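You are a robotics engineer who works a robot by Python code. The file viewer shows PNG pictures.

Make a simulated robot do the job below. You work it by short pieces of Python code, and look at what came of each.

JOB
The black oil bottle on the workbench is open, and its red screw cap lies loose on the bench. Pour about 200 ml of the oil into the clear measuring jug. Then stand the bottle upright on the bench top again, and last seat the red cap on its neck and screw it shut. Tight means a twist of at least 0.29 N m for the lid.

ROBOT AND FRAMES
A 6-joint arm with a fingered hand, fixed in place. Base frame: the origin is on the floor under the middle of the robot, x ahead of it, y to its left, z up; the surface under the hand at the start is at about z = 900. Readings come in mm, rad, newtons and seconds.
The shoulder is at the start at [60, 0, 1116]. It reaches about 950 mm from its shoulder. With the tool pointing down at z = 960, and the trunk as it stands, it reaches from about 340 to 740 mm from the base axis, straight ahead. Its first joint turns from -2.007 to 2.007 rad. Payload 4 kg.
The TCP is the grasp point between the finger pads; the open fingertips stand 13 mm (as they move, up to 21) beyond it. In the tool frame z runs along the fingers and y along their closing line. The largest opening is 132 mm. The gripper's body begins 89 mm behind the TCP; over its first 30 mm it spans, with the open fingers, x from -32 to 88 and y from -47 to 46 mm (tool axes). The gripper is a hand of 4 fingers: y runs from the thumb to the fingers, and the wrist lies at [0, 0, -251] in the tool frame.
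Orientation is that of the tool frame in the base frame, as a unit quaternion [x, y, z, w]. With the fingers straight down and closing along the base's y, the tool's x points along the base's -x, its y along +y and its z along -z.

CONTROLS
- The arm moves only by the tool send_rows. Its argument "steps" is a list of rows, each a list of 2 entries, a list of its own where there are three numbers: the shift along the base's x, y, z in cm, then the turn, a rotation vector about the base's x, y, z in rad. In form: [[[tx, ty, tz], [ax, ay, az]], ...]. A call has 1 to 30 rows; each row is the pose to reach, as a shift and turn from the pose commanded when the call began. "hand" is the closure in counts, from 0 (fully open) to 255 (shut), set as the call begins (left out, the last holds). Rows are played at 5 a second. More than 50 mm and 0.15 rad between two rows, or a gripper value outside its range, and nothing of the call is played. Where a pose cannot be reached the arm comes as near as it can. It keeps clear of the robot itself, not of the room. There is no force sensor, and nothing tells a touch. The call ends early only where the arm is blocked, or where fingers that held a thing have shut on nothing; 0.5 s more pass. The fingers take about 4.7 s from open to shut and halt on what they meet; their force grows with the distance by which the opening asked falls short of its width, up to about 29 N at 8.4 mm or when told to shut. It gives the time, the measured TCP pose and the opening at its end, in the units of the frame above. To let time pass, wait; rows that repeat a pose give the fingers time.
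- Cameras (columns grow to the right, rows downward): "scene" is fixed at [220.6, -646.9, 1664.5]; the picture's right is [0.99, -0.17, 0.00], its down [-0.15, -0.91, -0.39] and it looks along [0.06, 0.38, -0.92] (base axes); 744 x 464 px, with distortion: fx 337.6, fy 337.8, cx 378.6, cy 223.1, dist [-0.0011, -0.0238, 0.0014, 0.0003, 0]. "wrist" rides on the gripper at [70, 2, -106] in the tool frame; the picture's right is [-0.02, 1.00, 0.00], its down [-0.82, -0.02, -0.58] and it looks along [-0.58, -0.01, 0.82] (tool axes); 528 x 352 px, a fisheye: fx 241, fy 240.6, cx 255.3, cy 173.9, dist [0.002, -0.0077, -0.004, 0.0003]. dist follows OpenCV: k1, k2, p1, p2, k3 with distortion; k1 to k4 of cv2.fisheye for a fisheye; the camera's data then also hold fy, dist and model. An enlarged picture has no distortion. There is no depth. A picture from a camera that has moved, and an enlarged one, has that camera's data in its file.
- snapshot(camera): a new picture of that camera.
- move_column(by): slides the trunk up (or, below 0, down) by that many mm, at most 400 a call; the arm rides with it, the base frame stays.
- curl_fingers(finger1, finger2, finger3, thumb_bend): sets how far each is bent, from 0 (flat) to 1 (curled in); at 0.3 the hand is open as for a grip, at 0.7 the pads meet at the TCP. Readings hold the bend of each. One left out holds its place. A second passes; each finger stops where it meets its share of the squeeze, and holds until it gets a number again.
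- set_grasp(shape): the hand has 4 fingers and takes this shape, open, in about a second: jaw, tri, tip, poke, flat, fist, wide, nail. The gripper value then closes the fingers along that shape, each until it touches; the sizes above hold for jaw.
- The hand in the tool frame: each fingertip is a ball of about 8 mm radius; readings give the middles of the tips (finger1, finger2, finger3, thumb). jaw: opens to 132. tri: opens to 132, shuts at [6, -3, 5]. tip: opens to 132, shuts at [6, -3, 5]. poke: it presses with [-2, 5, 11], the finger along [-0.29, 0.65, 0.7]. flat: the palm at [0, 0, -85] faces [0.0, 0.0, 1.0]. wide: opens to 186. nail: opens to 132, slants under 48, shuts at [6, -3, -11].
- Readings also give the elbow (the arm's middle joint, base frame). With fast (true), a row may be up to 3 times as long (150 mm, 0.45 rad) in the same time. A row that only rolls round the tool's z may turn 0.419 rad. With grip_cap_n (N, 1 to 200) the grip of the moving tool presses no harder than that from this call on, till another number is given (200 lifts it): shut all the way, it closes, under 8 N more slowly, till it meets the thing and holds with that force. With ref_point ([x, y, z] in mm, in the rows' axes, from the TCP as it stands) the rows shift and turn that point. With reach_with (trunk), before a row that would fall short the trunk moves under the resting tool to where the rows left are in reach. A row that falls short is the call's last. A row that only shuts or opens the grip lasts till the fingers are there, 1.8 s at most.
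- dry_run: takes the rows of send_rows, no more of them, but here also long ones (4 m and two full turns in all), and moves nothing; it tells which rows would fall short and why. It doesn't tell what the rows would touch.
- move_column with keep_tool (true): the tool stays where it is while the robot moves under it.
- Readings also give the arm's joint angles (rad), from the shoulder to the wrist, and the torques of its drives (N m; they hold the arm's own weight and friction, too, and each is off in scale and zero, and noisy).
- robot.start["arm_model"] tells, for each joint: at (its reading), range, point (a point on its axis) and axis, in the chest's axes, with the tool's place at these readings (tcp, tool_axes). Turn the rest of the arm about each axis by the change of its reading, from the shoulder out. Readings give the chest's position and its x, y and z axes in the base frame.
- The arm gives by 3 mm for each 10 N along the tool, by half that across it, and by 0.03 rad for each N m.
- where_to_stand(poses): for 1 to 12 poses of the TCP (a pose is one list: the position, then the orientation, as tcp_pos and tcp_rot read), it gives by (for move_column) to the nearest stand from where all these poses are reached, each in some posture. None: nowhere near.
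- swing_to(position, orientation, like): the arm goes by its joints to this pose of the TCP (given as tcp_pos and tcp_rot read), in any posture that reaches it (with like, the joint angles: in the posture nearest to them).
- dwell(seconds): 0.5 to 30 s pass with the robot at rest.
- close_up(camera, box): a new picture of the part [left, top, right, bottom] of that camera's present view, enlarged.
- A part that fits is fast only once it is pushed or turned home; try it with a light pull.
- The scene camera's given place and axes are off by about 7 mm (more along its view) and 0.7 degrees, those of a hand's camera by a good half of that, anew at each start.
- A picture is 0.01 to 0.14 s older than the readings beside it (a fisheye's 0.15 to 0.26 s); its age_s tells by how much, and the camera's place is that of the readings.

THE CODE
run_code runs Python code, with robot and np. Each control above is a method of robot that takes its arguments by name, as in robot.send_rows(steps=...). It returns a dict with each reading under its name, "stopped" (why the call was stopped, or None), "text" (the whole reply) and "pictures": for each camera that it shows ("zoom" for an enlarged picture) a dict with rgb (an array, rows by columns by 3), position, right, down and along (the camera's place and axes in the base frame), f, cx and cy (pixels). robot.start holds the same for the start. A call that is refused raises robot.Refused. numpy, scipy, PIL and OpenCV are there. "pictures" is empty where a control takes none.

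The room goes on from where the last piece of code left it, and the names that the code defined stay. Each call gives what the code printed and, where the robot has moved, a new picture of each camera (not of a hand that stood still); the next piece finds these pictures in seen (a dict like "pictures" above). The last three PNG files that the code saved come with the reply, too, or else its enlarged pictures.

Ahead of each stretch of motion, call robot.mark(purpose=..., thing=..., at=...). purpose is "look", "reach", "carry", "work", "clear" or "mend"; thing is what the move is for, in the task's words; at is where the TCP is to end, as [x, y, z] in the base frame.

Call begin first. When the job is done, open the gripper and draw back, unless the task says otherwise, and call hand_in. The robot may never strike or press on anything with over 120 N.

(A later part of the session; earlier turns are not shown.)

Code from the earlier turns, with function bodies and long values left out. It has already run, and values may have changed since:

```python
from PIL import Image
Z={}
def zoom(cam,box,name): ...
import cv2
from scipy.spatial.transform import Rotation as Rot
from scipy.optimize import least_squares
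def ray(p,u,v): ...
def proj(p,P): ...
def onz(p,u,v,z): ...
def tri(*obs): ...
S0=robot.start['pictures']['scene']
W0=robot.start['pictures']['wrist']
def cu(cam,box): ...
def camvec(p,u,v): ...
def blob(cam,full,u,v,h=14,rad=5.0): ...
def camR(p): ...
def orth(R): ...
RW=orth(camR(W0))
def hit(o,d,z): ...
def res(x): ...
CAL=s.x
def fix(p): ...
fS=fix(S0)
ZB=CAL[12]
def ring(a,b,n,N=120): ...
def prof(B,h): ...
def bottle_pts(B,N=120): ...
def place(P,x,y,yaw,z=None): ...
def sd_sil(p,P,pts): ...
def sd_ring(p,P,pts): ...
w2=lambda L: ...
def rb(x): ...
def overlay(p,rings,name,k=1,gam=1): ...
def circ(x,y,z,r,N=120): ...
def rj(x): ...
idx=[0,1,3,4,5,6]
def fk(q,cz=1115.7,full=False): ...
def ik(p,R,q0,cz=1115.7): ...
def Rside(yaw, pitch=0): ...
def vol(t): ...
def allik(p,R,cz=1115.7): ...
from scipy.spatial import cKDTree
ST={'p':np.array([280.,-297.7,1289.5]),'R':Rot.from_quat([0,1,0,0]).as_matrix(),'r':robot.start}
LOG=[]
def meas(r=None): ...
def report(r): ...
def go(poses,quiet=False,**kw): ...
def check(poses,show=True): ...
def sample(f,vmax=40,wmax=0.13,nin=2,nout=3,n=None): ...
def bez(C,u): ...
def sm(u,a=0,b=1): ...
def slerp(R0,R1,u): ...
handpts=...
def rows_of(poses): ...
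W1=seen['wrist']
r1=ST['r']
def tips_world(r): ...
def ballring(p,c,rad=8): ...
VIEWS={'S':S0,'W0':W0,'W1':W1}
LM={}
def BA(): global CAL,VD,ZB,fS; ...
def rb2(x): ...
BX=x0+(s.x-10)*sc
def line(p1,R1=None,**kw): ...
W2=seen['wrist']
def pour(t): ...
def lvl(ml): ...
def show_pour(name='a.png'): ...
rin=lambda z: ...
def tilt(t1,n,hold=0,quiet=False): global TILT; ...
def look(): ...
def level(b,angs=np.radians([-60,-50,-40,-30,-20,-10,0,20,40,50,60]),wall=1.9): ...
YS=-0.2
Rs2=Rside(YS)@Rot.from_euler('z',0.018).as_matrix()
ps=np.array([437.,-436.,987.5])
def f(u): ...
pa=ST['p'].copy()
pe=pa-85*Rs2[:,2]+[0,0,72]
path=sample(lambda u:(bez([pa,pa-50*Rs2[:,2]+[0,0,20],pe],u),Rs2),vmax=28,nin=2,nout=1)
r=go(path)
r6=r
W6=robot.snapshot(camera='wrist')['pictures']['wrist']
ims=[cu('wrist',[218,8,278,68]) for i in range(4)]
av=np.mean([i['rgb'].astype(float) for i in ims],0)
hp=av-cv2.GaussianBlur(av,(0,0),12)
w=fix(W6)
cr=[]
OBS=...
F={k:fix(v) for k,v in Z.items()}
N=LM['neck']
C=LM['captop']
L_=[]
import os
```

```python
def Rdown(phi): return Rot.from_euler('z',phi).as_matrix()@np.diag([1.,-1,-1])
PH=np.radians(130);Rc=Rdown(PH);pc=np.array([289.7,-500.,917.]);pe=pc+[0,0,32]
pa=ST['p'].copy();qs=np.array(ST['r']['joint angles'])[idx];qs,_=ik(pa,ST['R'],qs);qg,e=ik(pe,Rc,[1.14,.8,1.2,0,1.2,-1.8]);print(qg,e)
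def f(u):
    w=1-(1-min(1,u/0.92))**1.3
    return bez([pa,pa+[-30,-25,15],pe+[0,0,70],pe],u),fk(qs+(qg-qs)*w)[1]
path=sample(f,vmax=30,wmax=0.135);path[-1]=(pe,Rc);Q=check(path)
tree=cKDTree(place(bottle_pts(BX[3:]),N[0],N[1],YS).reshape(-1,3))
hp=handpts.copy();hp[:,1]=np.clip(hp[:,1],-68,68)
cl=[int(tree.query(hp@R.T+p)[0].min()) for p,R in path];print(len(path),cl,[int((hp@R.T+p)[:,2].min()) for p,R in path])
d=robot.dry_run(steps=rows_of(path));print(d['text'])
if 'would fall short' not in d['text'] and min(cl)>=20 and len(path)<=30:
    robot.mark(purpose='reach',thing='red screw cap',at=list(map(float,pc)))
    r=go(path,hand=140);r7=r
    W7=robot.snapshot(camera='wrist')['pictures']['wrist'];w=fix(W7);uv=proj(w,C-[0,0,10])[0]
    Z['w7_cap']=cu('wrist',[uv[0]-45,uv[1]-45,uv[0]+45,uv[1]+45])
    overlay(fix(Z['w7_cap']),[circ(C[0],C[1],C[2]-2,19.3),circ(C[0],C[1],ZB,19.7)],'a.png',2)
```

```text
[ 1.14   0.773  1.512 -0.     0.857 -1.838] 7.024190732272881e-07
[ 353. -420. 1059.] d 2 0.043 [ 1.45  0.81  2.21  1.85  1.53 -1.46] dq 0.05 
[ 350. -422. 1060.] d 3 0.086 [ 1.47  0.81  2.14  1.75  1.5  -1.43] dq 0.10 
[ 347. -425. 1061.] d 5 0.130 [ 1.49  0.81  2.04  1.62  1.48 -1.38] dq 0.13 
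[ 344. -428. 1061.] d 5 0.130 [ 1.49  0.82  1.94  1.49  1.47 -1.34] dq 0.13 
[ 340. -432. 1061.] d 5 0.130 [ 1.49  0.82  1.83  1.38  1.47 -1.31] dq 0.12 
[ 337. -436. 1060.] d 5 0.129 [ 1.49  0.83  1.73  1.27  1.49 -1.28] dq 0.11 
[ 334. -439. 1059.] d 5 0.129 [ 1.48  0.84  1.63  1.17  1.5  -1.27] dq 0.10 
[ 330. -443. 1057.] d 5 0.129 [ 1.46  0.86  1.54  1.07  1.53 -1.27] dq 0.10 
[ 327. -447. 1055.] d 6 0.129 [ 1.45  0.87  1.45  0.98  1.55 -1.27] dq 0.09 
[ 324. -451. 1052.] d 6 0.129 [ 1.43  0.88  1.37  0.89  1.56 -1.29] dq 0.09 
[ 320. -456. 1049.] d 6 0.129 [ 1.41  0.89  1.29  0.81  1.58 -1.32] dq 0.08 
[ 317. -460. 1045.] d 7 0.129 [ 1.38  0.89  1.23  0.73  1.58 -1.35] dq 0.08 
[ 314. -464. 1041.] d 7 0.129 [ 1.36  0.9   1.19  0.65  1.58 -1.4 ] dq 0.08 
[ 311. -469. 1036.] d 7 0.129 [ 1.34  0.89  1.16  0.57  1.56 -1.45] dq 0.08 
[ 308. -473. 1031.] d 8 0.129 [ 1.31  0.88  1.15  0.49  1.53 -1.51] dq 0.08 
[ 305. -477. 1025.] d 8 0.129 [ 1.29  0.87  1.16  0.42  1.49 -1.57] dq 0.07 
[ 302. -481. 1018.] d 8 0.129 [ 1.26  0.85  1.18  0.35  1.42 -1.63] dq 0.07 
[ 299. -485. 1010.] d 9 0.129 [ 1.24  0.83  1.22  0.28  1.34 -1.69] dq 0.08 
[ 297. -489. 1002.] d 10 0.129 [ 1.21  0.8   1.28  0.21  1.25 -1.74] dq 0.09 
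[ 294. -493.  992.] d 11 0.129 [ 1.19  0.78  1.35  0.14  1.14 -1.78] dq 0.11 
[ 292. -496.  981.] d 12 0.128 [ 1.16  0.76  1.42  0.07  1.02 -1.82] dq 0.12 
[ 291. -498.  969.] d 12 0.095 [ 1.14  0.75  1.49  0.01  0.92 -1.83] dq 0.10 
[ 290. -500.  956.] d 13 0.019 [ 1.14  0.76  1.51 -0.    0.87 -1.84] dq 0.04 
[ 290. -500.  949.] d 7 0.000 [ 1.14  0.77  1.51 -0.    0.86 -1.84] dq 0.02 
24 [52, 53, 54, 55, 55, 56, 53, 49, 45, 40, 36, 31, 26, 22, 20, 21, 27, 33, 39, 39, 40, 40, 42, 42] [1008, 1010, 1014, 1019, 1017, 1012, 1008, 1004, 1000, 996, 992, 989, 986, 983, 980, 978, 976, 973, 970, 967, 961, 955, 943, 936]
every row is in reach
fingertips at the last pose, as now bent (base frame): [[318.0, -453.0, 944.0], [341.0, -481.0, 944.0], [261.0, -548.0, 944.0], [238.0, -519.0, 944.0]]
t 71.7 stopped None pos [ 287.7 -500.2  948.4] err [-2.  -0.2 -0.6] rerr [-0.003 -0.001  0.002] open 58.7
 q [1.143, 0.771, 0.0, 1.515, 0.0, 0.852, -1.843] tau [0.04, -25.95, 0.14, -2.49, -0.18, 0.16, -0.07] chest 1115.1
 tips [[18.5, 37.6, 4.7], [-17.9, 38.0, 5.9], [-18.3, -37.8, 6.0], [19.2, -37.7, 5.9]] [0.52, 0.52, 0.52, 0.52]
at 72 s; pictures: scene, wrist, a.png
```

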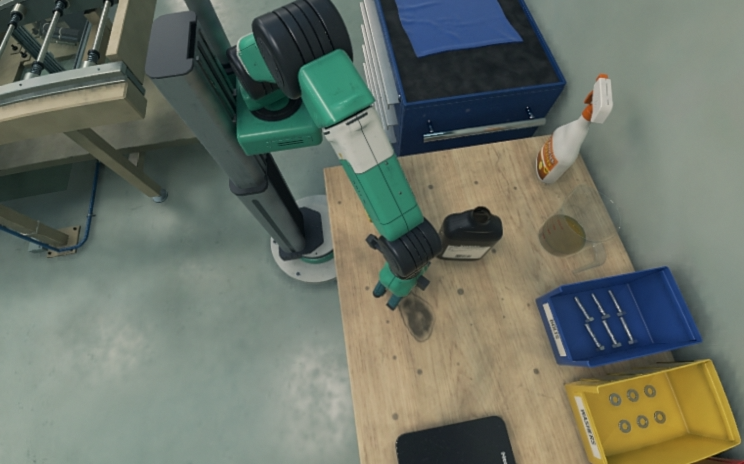

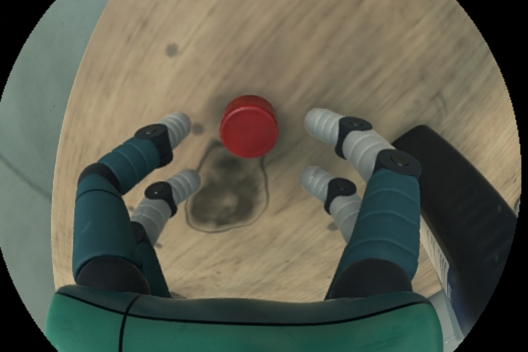

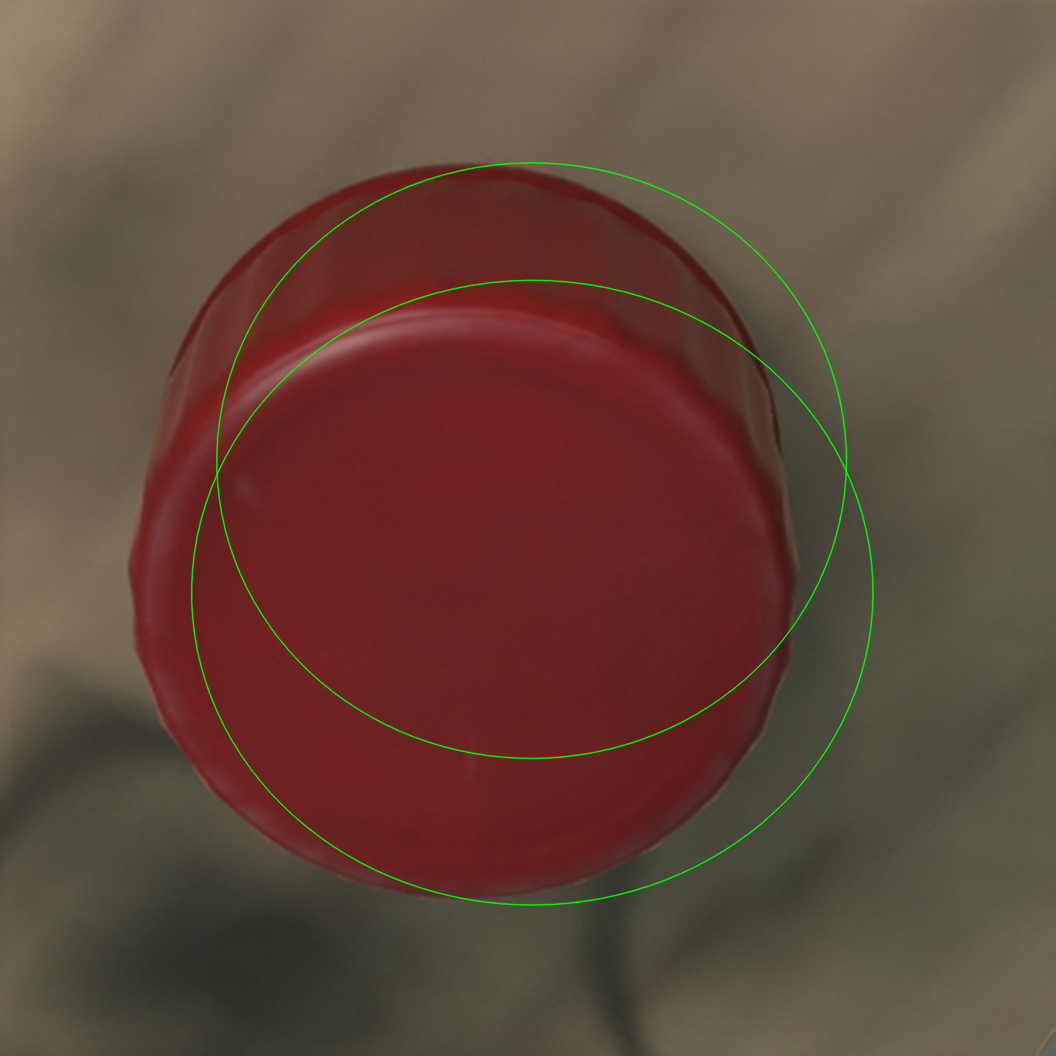

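```python
VIEWS['W7']=W7;print({k:proj(w,LM[k])[0].round(0).tolist() for k in LM if k.startswith('sp')})
cr=[]
for k,uv,rad in (('sp5',(172,50),11),('sp6',(198,129),8.5)):
    v,c=blob('wrist',W7,*uv,h=20,rad=rad);OBS.append(('W7',k,v,.001 if k=='sp5' else .002));cr.append(c)
Image.fromarray(np.hstack(cr)).save('spots.png')
OBS.append(('W7','captop',camvec(Z['w7_cap'],231,302),.002))
def BA(sp=.6,sr=.002):
    global CAL,ZB,fS,VD
    ln=list(LM);vn=[v for v in VIEWS if v!='S'];RV={v:orth(camR(VIEWS[v])) for v in VIEWS}
    def res(x):
        L=dict(zip(ln,x[13:13+3*len(ln)].reshape(-1,3)));D=dict(zip(vn,x[13+3*len(ln):].reshape(-1,6)));r=[];C={}
        for v in VIEWS:
            c=x[:6] if v=='S' else x[6:12]+D[v]
            C[v]=(VIEWS[v]['position']+RV[v]@c[:3],RV[v]@Rot.from_rotvec(c[3:]).as_matrix())
        for v,l,d,sg in OBS:
            e=C[v][1].T@(L[l]-C[v][0]);r+=list((e/np.linalg.norm(e)-d/np.linalg.norm(d))/sg)
        r+=[(L[l][2]-x[12])/0.1 for l in ln if l.startswith('sp')]
        for v in vn: r+=list(D[v]/np.array([sp]*3+[sr]*3))
        r+=list(x[:3]/np.array([4,4,8]))+list(x[3:6]/0.008)+list(x[6:9]/np.array([2.4,2.4,4]))+list(x[9:12]/0.005)+[(x[12]-900)/4]
        return np.array(r)
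    x0=np.r_[CAL,np.ravel([LM[l] for l in ln]),np.zeros(6*len(vn))]
    s=least_squares(res,x0,x_scale='jac');CAL=s.x[:13];ZB=CAL[12]
    for l,v in zip(ln,s.x[13:13+3*len(ln)].reshape(-1,3)): LM[l]=v
    VD=dict(zip(vn,s.x[13+3*len(ln):].reshape(-1,6)))
    fS=fix(S0);print('CAL',CAL.round(4).tolist(),'cost',s.cost,'max',np.abs(s.fun).max());print('sd',np.sqrt(np.diag(np.linalg.inv(s.jac.T@s.jac)))[:13]);print(VD)
BA();print(LM['neck'],LM['captop'],LM['250'])
C=LM['captop'];N=LM['neck'];w=fix(W7)
overlay(w,[circ(C[0],C[1],C[2]-2,19.3),circ(C[0],C[1],ZB,19.7)]+[ballring(w,c) for c in tips_world(r7)]+list(place(bottle_pts(BX[3:]),N[0],N[1],YS)[[0,8]]),'a.png',2)
for nm,r_,W_ in (('0',robot.start,W0),('1',r1,W1),('6',r6,W6),('7',r7,W7)):
    p,R=meas(r_);print(nm,R.T@(W_['position']-p),R.T@W_['along'],R.T@W_['right'])
```

```text
{'sp0': [341.0, -149.0], 'sp1': [512.0, 48.0], 'sp2': [526.0, 128.0], 'sp3': [435.0, 220.0], 'sp4': [340.0, 228.0], 'sp5': [176.0, 49.0], 'sp6': [203.0, 130.0], 'sp7': [161.0, 160.0], 'sp8': [133.0, 211.0], 'sp9': [160.0, 248.0], 'sp10': [99.0, 247.0]}
CAL [-4.4063, 1.3744, -17.5021, -0.0001, -0.002, 0.005, 3.6878, 4.0407, -2.9189, 0.0023, 0.0002, 0.0029, 900.1215] cost 14.713769083196762 max 2.1877658512889897
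sd [2.326 1.769 1.591 0.002 0.003 0.002 0.693 0.641 1.758 0.002 0.002 0.002 1.49 ]
{'W0': array([-0.196, -0.252,  0.499,  0.001,  0.   , -0.   ]), 'W1': array([ 0.095,  0.109, -0.415,  0.   , -0.002, -0.001]), 'W6': array([-0.387,  0.153,  0.043, -0.   , -0.001,  0.   ]), 'W2': array([ 0.368, -0.063,  0.331, -0.   ,  0.003,  0.001]), 'W7': array([ 0.349,  0.306, -0.523, -0.   ,  0.   ,  0.   ])}
[ 443.327 -436.574 1112.355] [ 286.824 -499.607  920.778] [ 641.585 -438.858  937.384]
0 [  69.7    2.2 -107.7] [-0.578 -0.014  0.816] [-0.024  1.     0.001]
1 [  69.951    3.066 -106.183] [-0.577 -0.017  0.817] [-0.027  1.     0.002]
6 [  71.278    2.278 -106.735] [-0.578 -0.013  0.816] [-0.024  1.    -0.001]
7 [  68.649    0.94  -106.284] [-0.577 -0.014  0.816] [-0.025  1.    -0.001]
at 72 s; pictures: spots.png, a.png
```

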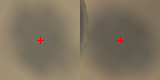

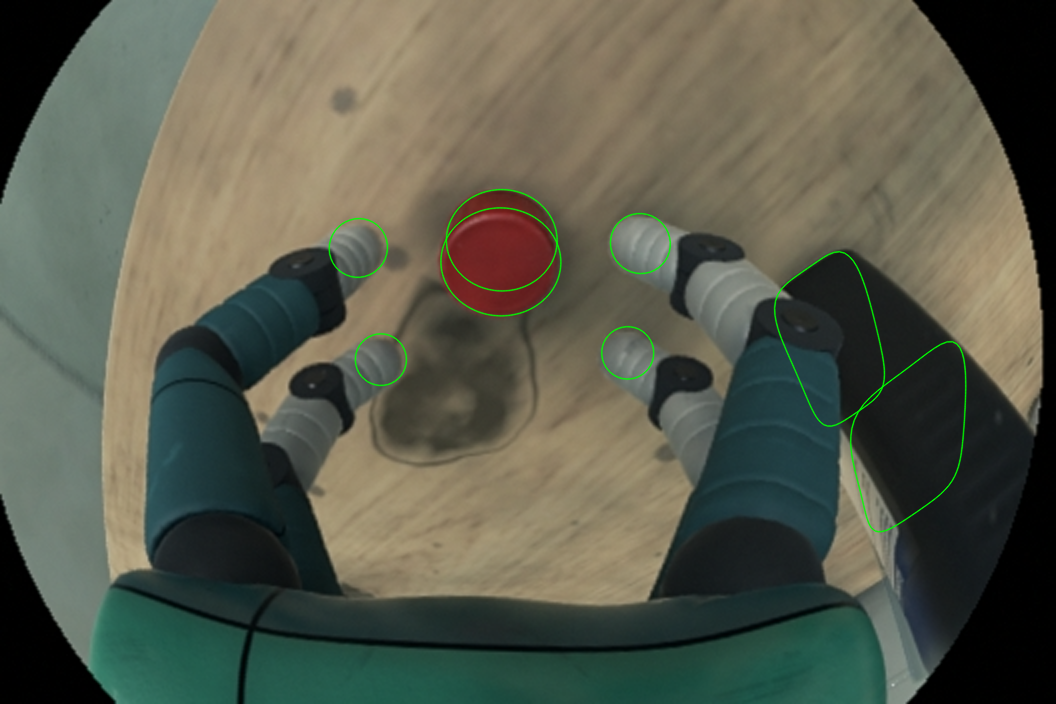

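```python
pc=np.array([286.9,-499.4,917.5])
robot.mark(purpose='reach',thing='red screw cap',at=list(map(float,pc)))
r=go(line(pc,n=5),hand=158)
W8=robot.snapshot(camera='wrist')['pictures']['wrist']
def capmask(p):
    im=cv2.GaussianBlur(p['rgb'].astype(np.float32),(0,0),0.8);m=(im[...,0]>1.55*im[...,1]+4)
    n,lab,st,_=cv2.connectedComponentsWithStats(m.astype(np.uint8));return (lab==1+np.argmax(st[1:,4])).astype(np.uint8)
def toolcam(p):
    # the corrected hand camera in tool axes
    q=dict(p);q['position']=np.array([70,2.1,-106.4]);q['right'],q['down'],q['along']=(meas(robot.start)[1].T@RW).T
    return fix(q)
p=cu('wrist',[200,105,305,210]);m=capmask(p);yy,xx=np.nonzero(m)
ct=onz(toolcam(p),(xx.min()+xx.max())/2,(yy.min()+yy.max())/2,r['tcp_pos'][2]-911);print('cap in tool',ct)
Image.fromarray(p['rgb']).save('a.png')
if np.hypot(*ct[:2])<3:
    r=go([(pc,Rc)],hand=255)
    Z['w9']=cu('wrist',[200,105,305,210]);Image.fromarray(Z['w9']['rgb']).save('b.png')
```

```text
t 73.1 stopped None pos [ 286.5 -500.5  918. ] err [-0.4 -1.1  0.5] rerr [-0.003 -0.001  0.002] open 49.6
 q [1.145, 0.817, 0.0, 1.539, 0.0, 0.782, -1.845] tau [0.2, -25.71, -0.08, -2.24, -0.18, 0.14, -0.11] chest 1115.1
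 tips [[18.4, 33.5, 5.4], [-18.0, 32.9, 4.9], [-18.7, -32.6, 5.5], [18.6, -33.1, 4.8]] [0.55, 0.55, 0.55, 0.55]
cap in tool [0.804 1.278 7.   ]
t 75.1 stopped None pos [ 286.4 -500.4  918.1] err [-0.5 -1.   0.6] rerr [-0.003 -0.001  0.002] open 16.8
 q [1.145, 0.817, 0.0, 1.539, 0.0, 0.782, -1.845] tau [-0.11, -25.68, 0.05, -2.76, -0.17, 0.26, -0.1] chest 1115.1
 tips [[18.5, 16.2, 3.7], [-17.9, 16.7, 4.1], [-17.8, -15.6, 3.1], [20.5, -11.9, 4.6]] [0.66, 0.65, 0.65, 0.66]
at 75 s; pictures: scene, wrist, a.png, b.png
```

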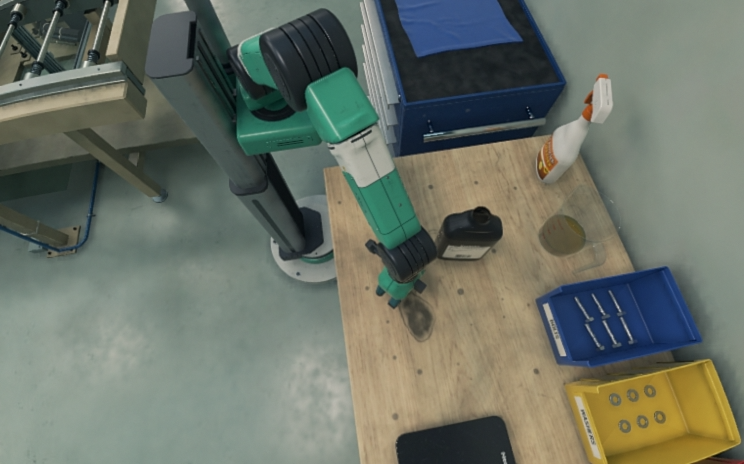

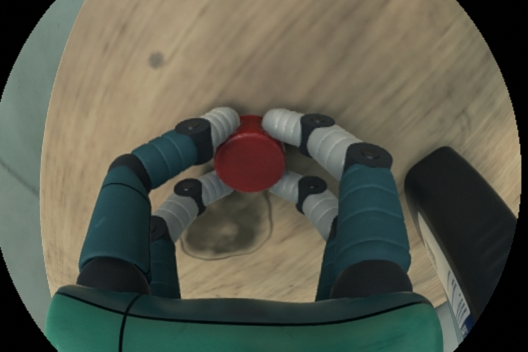

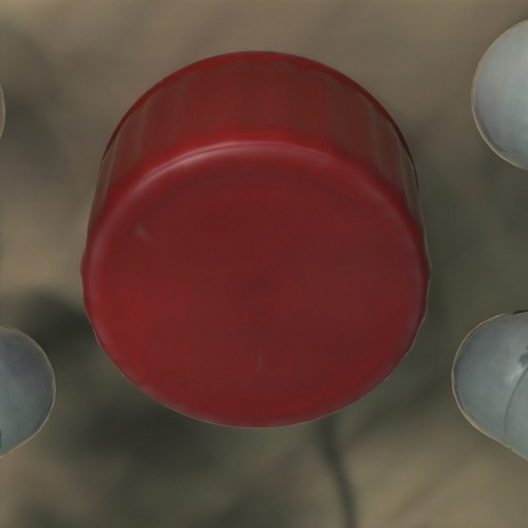

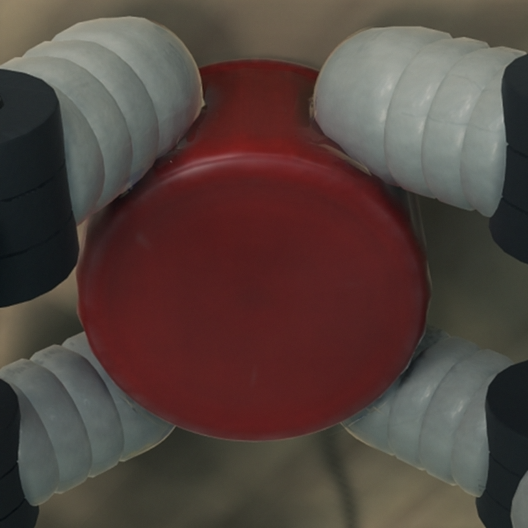

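```python
Z['w8']=p;r8=LOG[-2][2]
PH1=np.radians(205);pe=np.array([N[0],N[1],1157.]);pa=ST['p'].copy()
def f(u): return bez([pa,pa+[0,0,120],[330,-482,1185],pe+[-15,-6,18],pe],u),Rdown(PH+(PH1-PH)*sm(u,.03,.85))
path=sample(f,vmax=30,wmax=0.13,nin=3,nout=4);Q=check(path)
tree=cKDTree(np.vstack([place(bottle_pts(BX[3:]),N[0],N[1],YS).reshape(-1,3),circ(N[0],N[1],1128,17.5),circ(N[0],N[1],1120,17.5)]))
hp=np.vstack([circ(0,0,18,20,16),[[x,y,z] for x in(-28,28) for y,z in[(24,12),(-24,12),(55,-20),(-55,-20),(58,-50),(-58,-50),(46,-89),(-46,-89)]],handpts[-12:]])
cl=[int(tree.query(hp@R.T+p_)[0].min()) for p_,R in path];print(len(path),cl)
d=robot.dry_run(steps=rows_of(path));print(d['text'])
if 'would fall short' not in d['text'] and min(cl)>=10 and len(path)<=30:
    robot.mark(purpose='carry',thing='red screw cap',at=[float(N[0]),float(N[1]),1130.])
    r=go(path);r10=r
    W10=robot.snapshot(camera='wrist')['pictures']['wrist']
    Z['w10']=cu('wrist',[190,80,315,205]);Image.fromarray((255*(Z['w10']['rgb']/255.)**.7).astype(np.uint8)).resize((1056,1056),Image.BICUBIC).save('a.png')
    Z['s10']=cu('scene',[450,170,530,235]);Image.fromarray((255*(Z['s10']['rgb']/255.)**.7).astype(np.uint8)).save('b.png')
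```

```text
[ 287. -499.  925.] d 7 0.000 [ 1.14  0.81  1.53 -0.    0.8  -1.84] dq 0.02 
[ 287. -499.  939.] d 15 0.001 [ 1.14  0.78  1.53 -0.    0.83 -1.84] dq 0.03 
[ 289. -499.  961.] d 22 0.018 [ 1.14  0.75  1.51 -0.    0.88 -1.86] dq 0.05 
[ 293. -497.  990.] d 29 0.054 [ 1.13  0.71  1.48 -0.    0.95 -1.9 ] dq 0.07 
[ 298. -495. 1017.] d 28 0.081 [ 1.12  0.68  1.44 -0.    1.02 -1.98] dq 0.07 
[ 305. -492. 1042.] d 26 0.098 [ 1.11  0.66  1.4  -0.    1.08 -2.06] dq 0.09 
[ 312. -489. 1065.] d 24 0.109 [ 1.09  0.64  1.36 -0.    1.14 -2.15] dq 0.09 
[ 321. -486. 1085.] d 22 0.115 [ 1.08  0.62  1.32 -0.    1.2  -2.25] dq 0.10 
[ 330. -482. 1102.] d 20 0.119 [ 1.06  0.62  1.27 -0.    1.25 -2.35] dq 0.10 
[ 341. -478. 1118.] d 19 0.120 [ 1.04  0.61  1.23 -0.    1.3  -2.45] dq 0.10 
[ 352. -473. 1131.] d 18 0.122 [ 1.02  0.61  1.18 -0.    1.35 -2.55] dq 0.10 
[ 364. -468. 1143.] d 18 0.122 [ 0.99  0.62  1.13 -0.    1.39 -2.65] dq 0.10 
[ 378. -463. 1153.] d 18 0.122 [ 0.97  0.63  1.08 -0.    1.43 -2.75] dq 0.10 
[ 395. -456. 1161.] d 20 0.120 [ 0.94  0.64  1.03 -0.    1.47 -2.84] dq 0.09 
[ 413. -449. 1165.] d 19 0.086 [ 0.9   0.66  0.98 -0.    1.5  -2.89] dq 0.05 
[ 429. -442. 1164.] d 17 0.023 [ 0.88  0.68  0.95 -0.    1.52 -2.88] dq 0.03 
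[ 439. -438. 1160.] d 12 0.000 [ 0.86  0.69  0.93 -0.    1.52 -2.87] dq 0.02 
[ 443. -437. 1157.] d 6 0.000 [ 0.85  0.7   0.94 -0.    1.51 -2.86] dq 0.01 
18 [52, 51, 49, 44, 40, 34, 38, 46, 46, 47, 46, 35, 28, 20, 19, 18, 14, 11]
every row is in reach
fingertips at the last pose, as now bent (base frame): [[420.0, -430.0, 1153.0], [452.0, -414.0, 1153.0], [466.0, -444.0, 1153.0], [430.0, -456.0, 1153.0]]
t 79.1 stopped None pos [ 443.5 -436.3 1156.9] err [ 0.173  0.274 -0.1  ] rerr [-0.005 -0.003 -0.001] open 17.1
 q [0.85, 0.693, 0.0, 0.948, 0.0, 1.496, -2.855] tau [-0.87, -26.32, -0.1, -3.49, -0.11, 0.05, -0.04] chest 1115.1
 tips [[18.5, 16.2, 3.7], [-17.9, 16.7, 4.1], [-17.8, -15.6, 3.1], [20.5, -11.9, 4.6]] [0.66, 0.65, 0.66, 0.66]
at 79 s; pictures: scene, wrist, a.png, b.png
```

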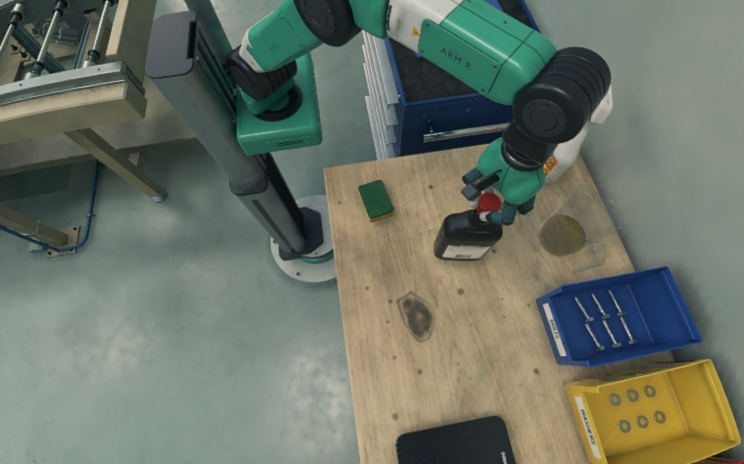

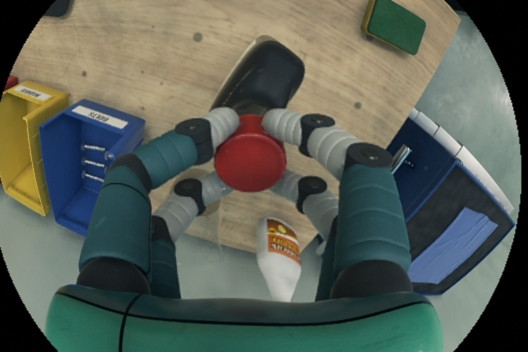

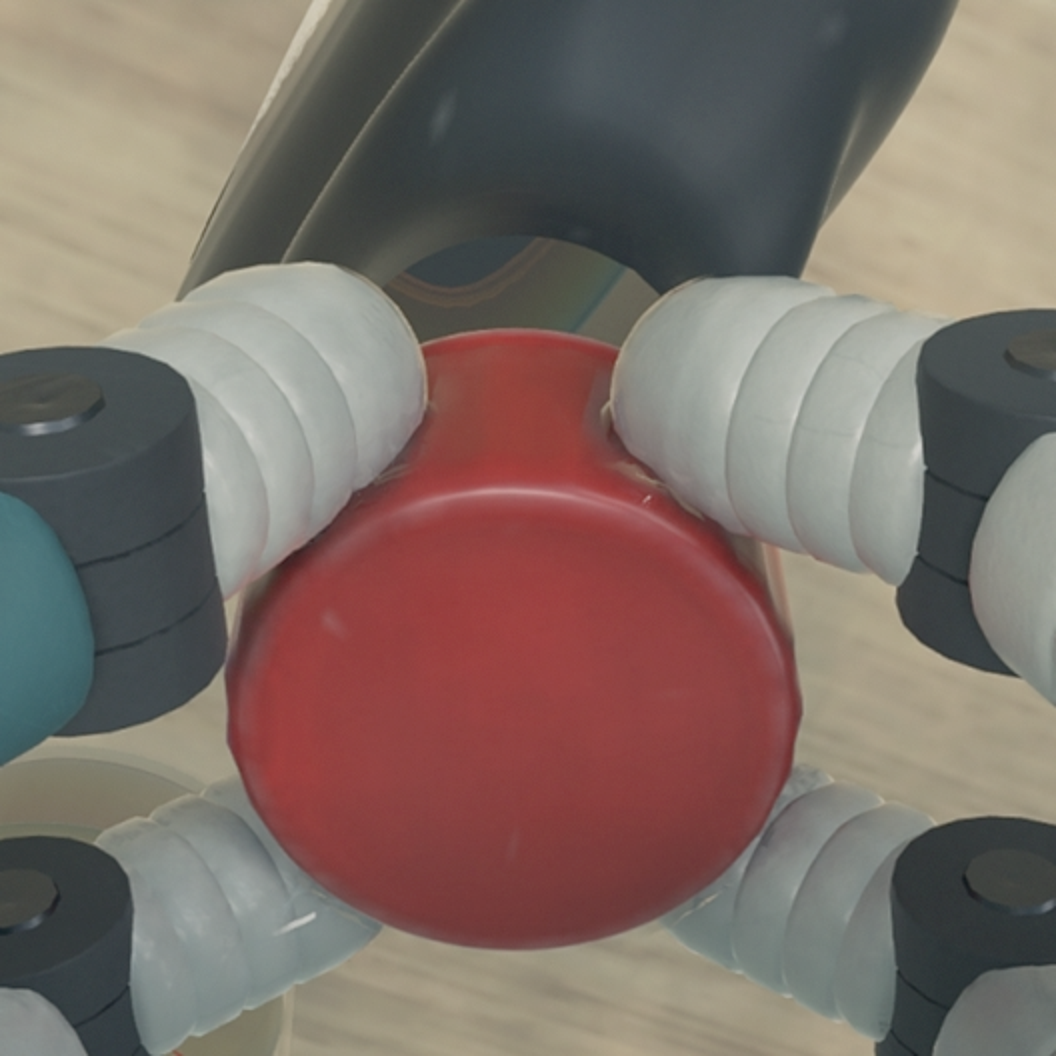

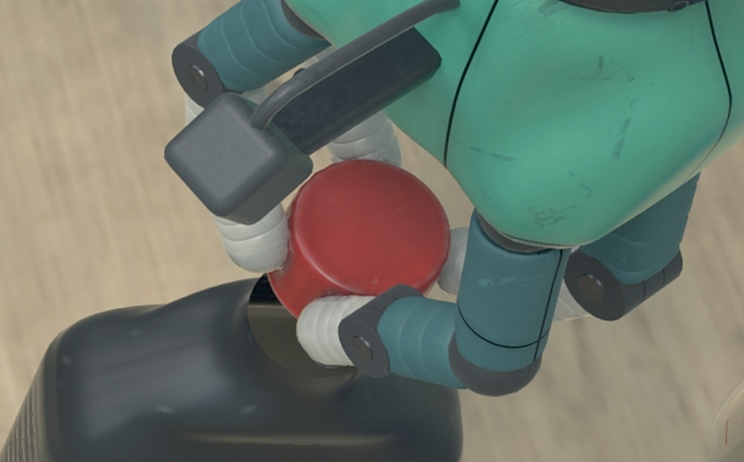

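```python
def capedge(p,thr=None):
    im=cv2.GaussianBlur(p['rgb'].astype(np.float32),(0,0),0.7);d=im[...,0]-im[...,1];m=d>0.58*np.median(d[capmask(p)>0])
    c=max(cv2.findContours(m.astype(np.uint8),cv2.RETR_EXTERNAL,cv2.CHAIN_APPROX_NONE)[0],key=len)[:,0];return c.astype(float)
def capmodel(rb_,rt,h,fil=2.2):
    # origin at the bottom centre, z up
    return np.vstack([circ(0,0,0,rb_),circ(0,0,1,rb_)]+[circ(0,0,h-fil+fil*np.sin(a),rt-fil+fil*np.cos(a)) for a in np.linspace(0,1.57,5)])
def cap_tool(x,D): return (capmodel(*D)*[1,1,-1])@Rot.from_rotvec([x[3]/50,x[4]/50,0]).as_matrix().T+x[:3]
def fit(fun,x0,**kw):
    x0=np.array(x0,float);s=least_squares(lambda y:fun(x0+y-10),np.full(len(x0),10.),diff_step=0.003,**kw);return x0+s.x-10,s
e8=capedge(Z['w8'])[::6];t8=toolcam(Z['w8'])
x,s=fit(lambda x:sd_ring(t8,cap_tool([x[0],x[1],17.6,0,0],x[2:]),e8),[0,0,19.5,19,20.7,2.2],loss='soft_l1');print(x,s.fun.std());CD=x[2:];x8=x
def fitcap(p,x0=[0,1,16.3,0,0]):
    t=toolcam(p);e=capedge(p);x=np.array(x0,float)
    for th in (9,3,2):
        k=e[sd_ring(t,cap_tool(x,CD),e)<th][::3]
        x,s=fit(lambda x:np.r_[sd_ring(t,cap_tool(x,CD),k),x[3:]*0.3],x,loss='cauchy')
    print('cap',x[:3],'tilt',x[3:]/50,'n',len(k),s.fun.std(),np.sqrt(np.diag(np.linalg.inv(s.jac.T@s.jac))));return x
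x9=fitcap(Z['w9']);x10=fitcap(Z['w10'])
t10=toolcam(Z['w10']);npt=np.array([(385,283),(410,265),(450,246),(490,237),(520,236),(560,240),(600,254),(630,271),(660,293)])/2-.25
xn,s=fit(lambda x:sd_ring(t10,circ(x[0],x[1],44.5,17.0),npt),[0,0]);print('neck in tool',xn,s.fun)
print('neck world',ST['p']+ST['R']@[*xn,44.5],N)
M=cap_tool(x10,CD).reshape(-1,120,3)
overlay(t10,[M[0],M[2],M[-1],circ(*xn,44.5,17)],'a.png',2,.7)
overlay(fix(Z['s10']),[m@ST['R'].T+ST['p'] for m in (M[0],M[2])]+[circ(*N,17)],'b.png',2,.7)
M8=cap_tool([x8[0],x8[1],17.6,0,0],CD).reshape(-1,120,3);overlay(t8,[M8[0],M8[2],M8[-1]],'c.png',2,.7)
```

```text
[ 2.352  1.38  17.193 18.082 25.54   1.196] 5.524925250777268
cap [ 2.101  1.447 15.455] tilt [-0.01  -0.007] n 215 0.6797666559842248 [0.048 0.081 0.086 0.211 0.343]
cap [ 1.975  1.426 15.484] tilt [ 0.006 -0.033] n 120 0.9967001910590209 [0.062 0.143 0.181 0.369 0.564]
neck in tool [-0.64   1.058] [-0.278 -0.059 -0.099  0.044  0.338 -0.048  0.306  0.395 -0.824]
neck world [ 443.46  -435.344 1112.5  ] [ 443.327 -436.574 1112.355]
at 79 s; pictures: a.png, b.png, c.png
```

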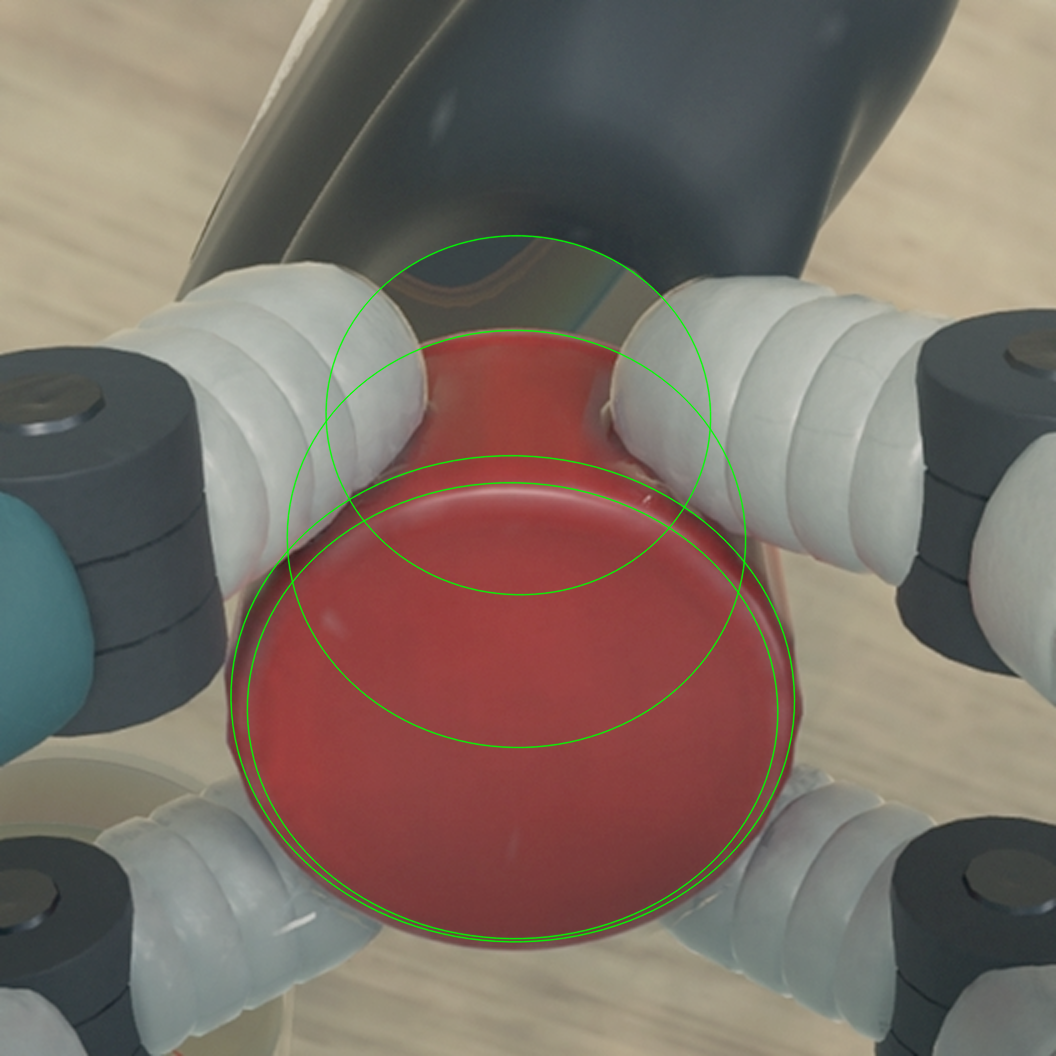

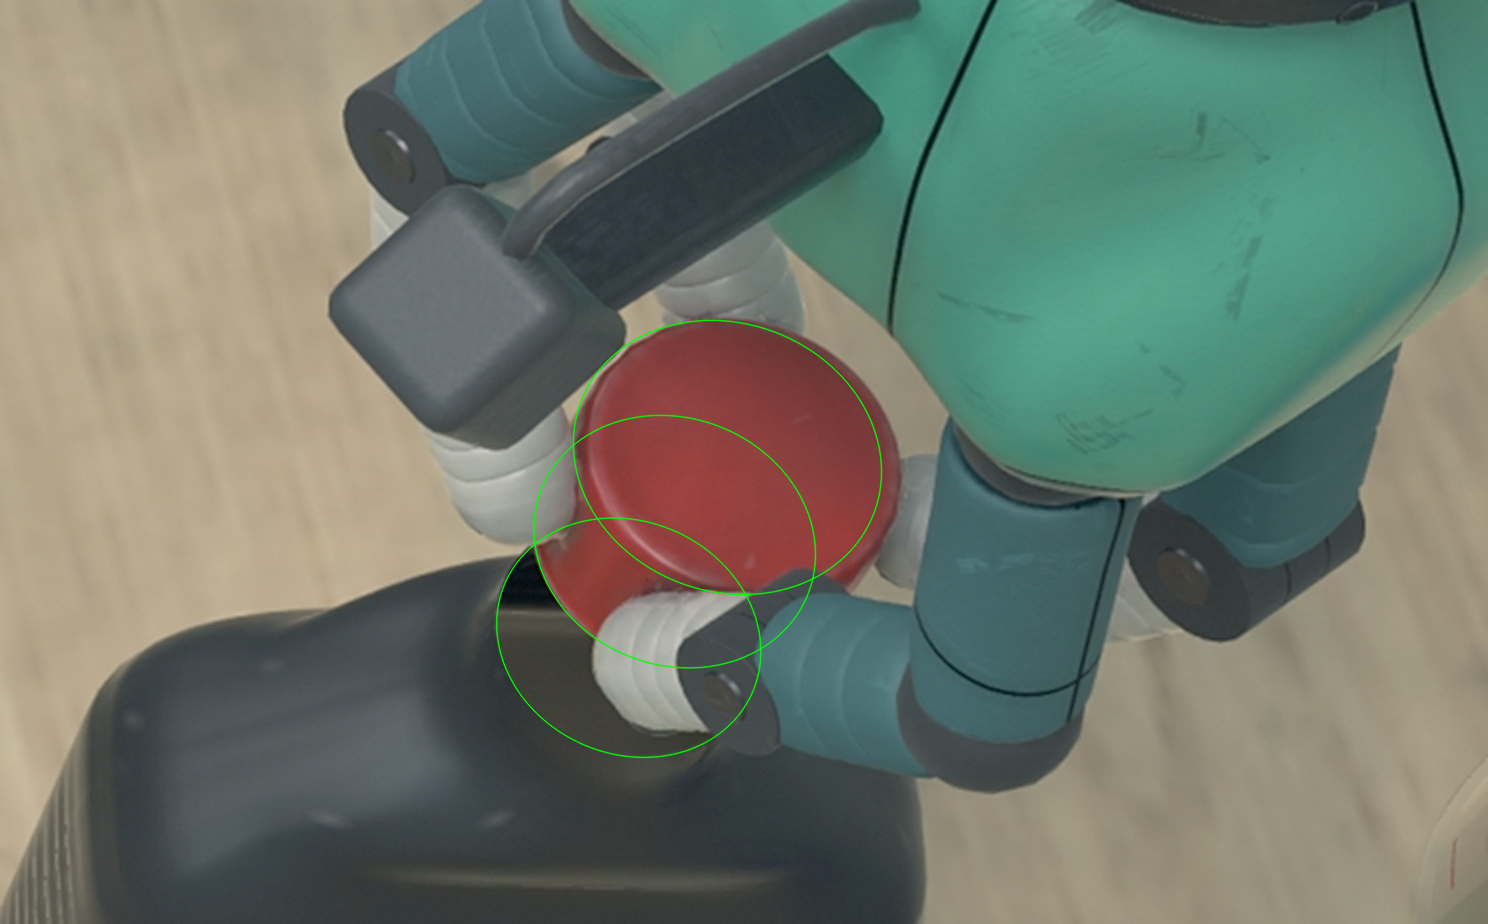

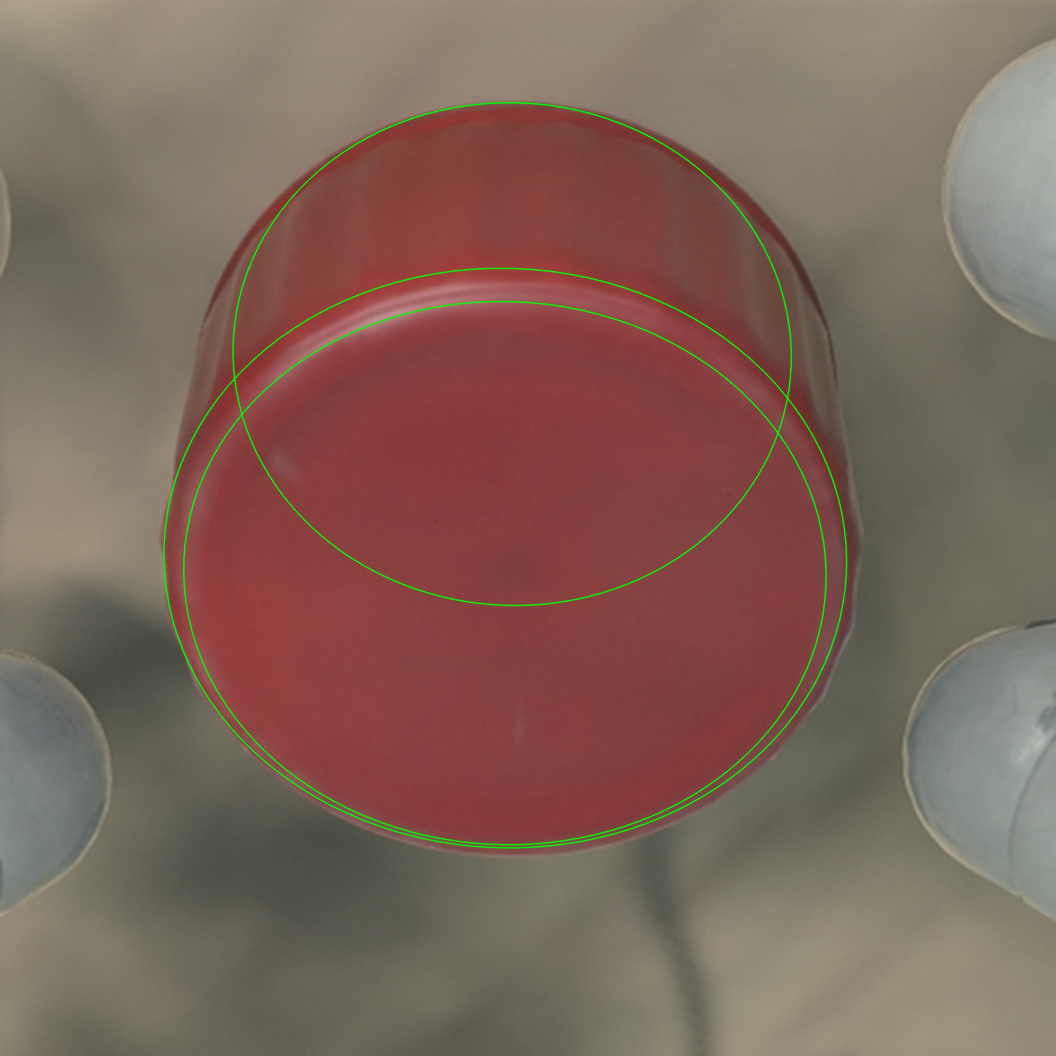

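```python
m8=np.array([(508,101),(400,121),(300,185),(230,270),(202,330),(175,460),(161,545),(172,630),(200,692),(280,777),(390,838),(510,855),(640,835),(760,770),(822,700),(853,625),(862,545),(848,450),(829,335),(790,255),(720,180),(620,121)])/2-.25
x,s=fit(lambda x:np.r_[sd_ring(t8,cap_tool([x[0],x[1],17.6,0,0],x[2:]),m8),(x[4]-21)*1,(x[5]-2.2)],[0,0,19.5,19,20.7,2.2],loss='soft_l1');print(x,s.fun.std());CD=x[2:];x8=x
m10=np.array([(425,343),(470,331),(515,328),(570,333),(615,346),(778,570),(793,640),(802,710),(792,775),(760,840),(700,898),(620,936),(520,949),(420,937),(340,902),(270,830),(229,745),(226,685),(240,610)])/2-.25
x10,s=fit(lambda x:np.r_[sd_ring(t10,cap_tool(x,CD),m10),x[3:]*0.3],[0,1,16,0,0],loss='soft_l1');print(x10[:3],x10[3:]/50,s.fun.std(),np.sqrt(np.diag(np.linalg.inv(s.jac.T@s.jac))))
M=cap_tool(x10,CD).reshape(-1,120,3)
overlay(t10,[M[0],M[2],M[-1],circ(*xn,44.5,17)],'a.png',1,.7)
overlay(fix(Z['s10']),[m@ST['R'].T+ST['p'] for m in (M[0],M[2])]+[circ(*N,17)],'b.png',1,.7)
```

```text
[-0.336  1.57  19.702 19.406 21.291  1.666] 1.1249616759827852
[ 0.208  1.49  14.712] [0.002 0.025] 1.1592617478360718 [0.369 0.313 0.282 1.096 1.922]
at 79 s; pictures: a.png, b.png
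```

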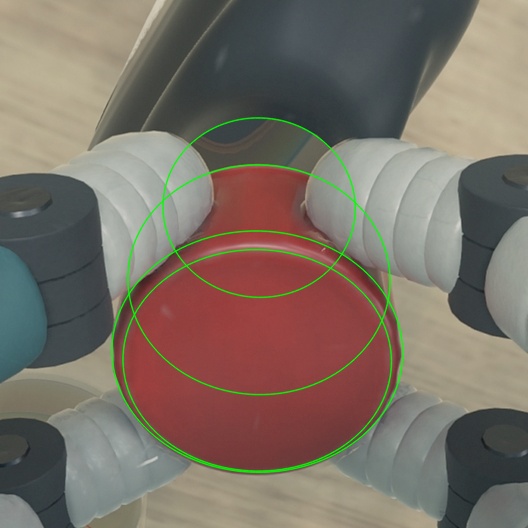

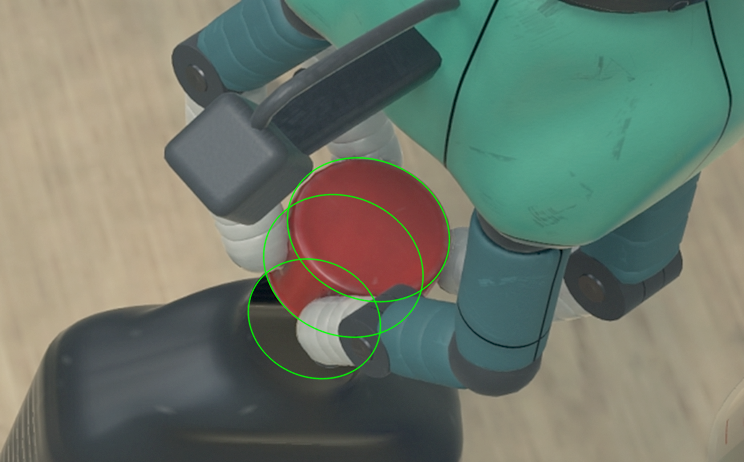

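```python
capT=np.array([0.2,1.5,0.]);NX=np.array([443.5,-435.6,0.])
def cpose(phi,z):
    R=Rdown(phi);return NX+[0,0,z]-R@capT,R
tau0=np.array(r10['joint torques'])
def force(r):
    q=np.array(r['joint angles'])[idx];pp,RR,pts,axs=fk(q,1115,True);J=np.cross(axs,pp-pts)[:,2]/1000
    dt=(np.array(r['joint torques'])-tau0)[idx];return -dt[1]/J[1],-dt[2]/J[2]
robot.mark(purpose='carry',thing='red screw cap',at=list(map(float,cpose(PH1,1128)[0])))
r=go(line(cpose(PH1,1135)[0],n=6));print('push',force(r))
if force(r)[0]<6:
    r=go(line(cpose(PH1,1129)[0],n=3));print('push',force(r))
def look2(name='a.png'):
    a=cu('wrist',[190,80,315,205]);b=cu('scene',[425,180,545,270])
    Image.fromarray((255*(np.hstack([a['rgb'][33:495],b['rgb']])/255.)**.7).astype(np.uint8)).save(name);return a,b
a11,b11=look2()
```

```text
t 80.7 stopped None pos [ 444.8 -436.9 1134.7] err [ 0.485 -0.025 -0.3  ] rerr [-0.005 -0.003 -0.001] open 17.1
 q [0.85, 0.695, 0.0, 1.014, 0.0, 1.428, -2.855] tau [-0.56, -25.43, 0.13, -3.71, -0.14, 0.14, -0.08] chest 1115.1
 tips [[18.5, 16.2, 3.7], [-17.9, 16.7, 4.1], [-17.8, -15.6, 3.1], [20.5, -11.9, 4.6]] [0.66, 0.65, 0.66, 0.66]
push (np.float64(1.5294937315463655), np.float64(-0.7245011175612545))
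t 81.5 stopped None pos [ 443.4 -437.5 1129.8] err [-0.915 -0.625  0.8  ] rerr [-0.005 -0.003 -0.001] open 17.1
 q [0.852, 0.698, 0.0, 1.03, 0.0, 1.41, -2.857] tau [-0.02, -25.28, 0.11, -3.34, -0.18, -0.06, -0.07] chest 1115.1
 tips [[18.5, 16.2, 3.7], [-17.9, 16.7, 4.1], [-17.8, -15.6, 3.1], [20.5, -11.9, 4.6]] [0.66, 0.65, 0.66, 0.66]
push (np.float64(1.7859350764371655), np.float64(0.4946122921880079))
at 82 s; pictures: scene, wrist, a.png
```

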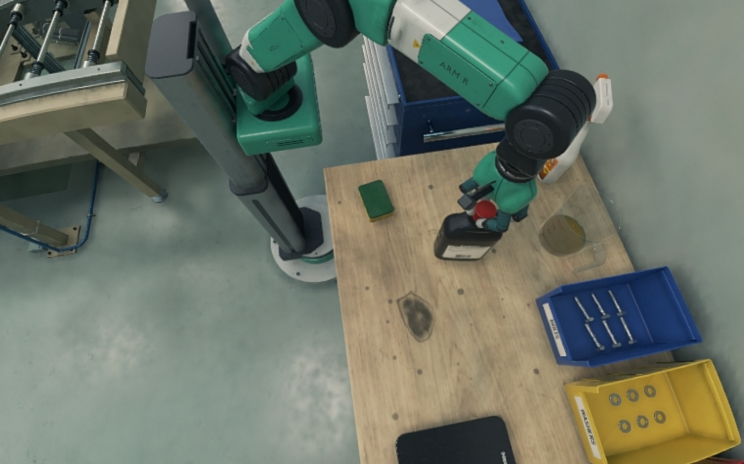

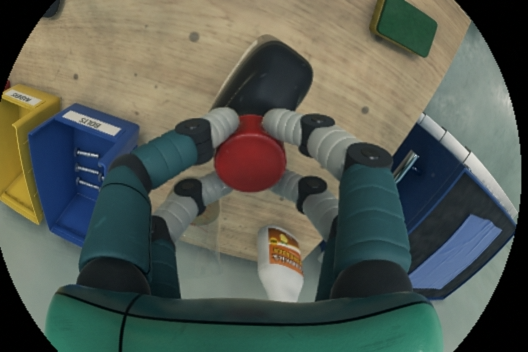

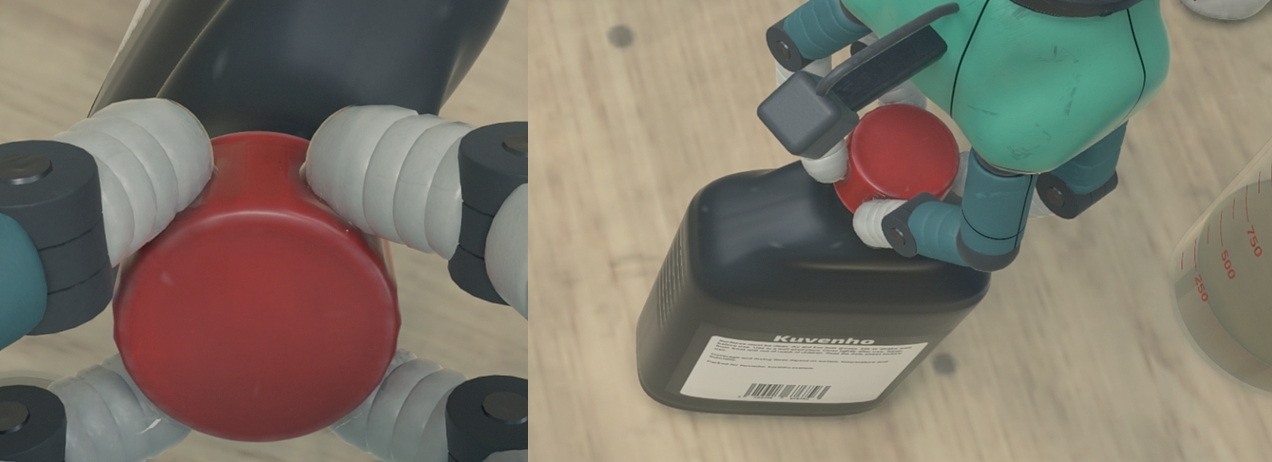

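```python
ZC=1129
while force(r)[0]<6 and ZC>1110:
    ZC-=5;r=go(line(cpose(PH1,ZC)[0],n=2));print(ZC,'push',force(r))
a12,b12=look2()
```

```text
t 82.4 stopped None pos [ 443.1 -438.3 1124.8] err [-1.215 -1.425  0.8  ] rerr [-0.003 -0.003 -0.001] open 17.1
 q [0.852, 0.698, 0.0, 1.045, 0.002, 1.393, -2.857] tau [0.21, -25.31, -0.15, -3.7, -0.19, 0.2, -0.09] chest 1115.1
 tips [[18.5, 16.2, 3.7], [-17.9, 16.7, 4.1], [-17.8, -15.6, 3.1], [20.5, -11.9, 4.6]] [0.66, 0.65, 0.66, 0.66]
1124 push (np.float64(1.733474377238854), np.float64(-0.6917343858850292))
t 83.4 stopped None pos [ 444.2 -436.8 1123.2] err [-0.115  0.075  4.2  ] rerr [-0.005 -0.005 -0.003] open 17.5
 q [0.85, 0.695, 0.0, 1.054, 0.0, 1.386, -2.855] tau [-0.1, -18.25, -0.17, -1.61, -0.2, 0.3, -0.08] chest 1115.2
 tips [[17.2, 15.9, 4.4], [-17.9, 16.7, 4.1], [-17.8, -15.6, 3.1], [20.1, -11.2, 3.8]] [0.66, 0.65, 0.66, 0.66]
1119 push (np.float64(13.866520790698177), np.float64(6.189450964022348))
at 83 s; pictures: scene, wrist, a.png
```

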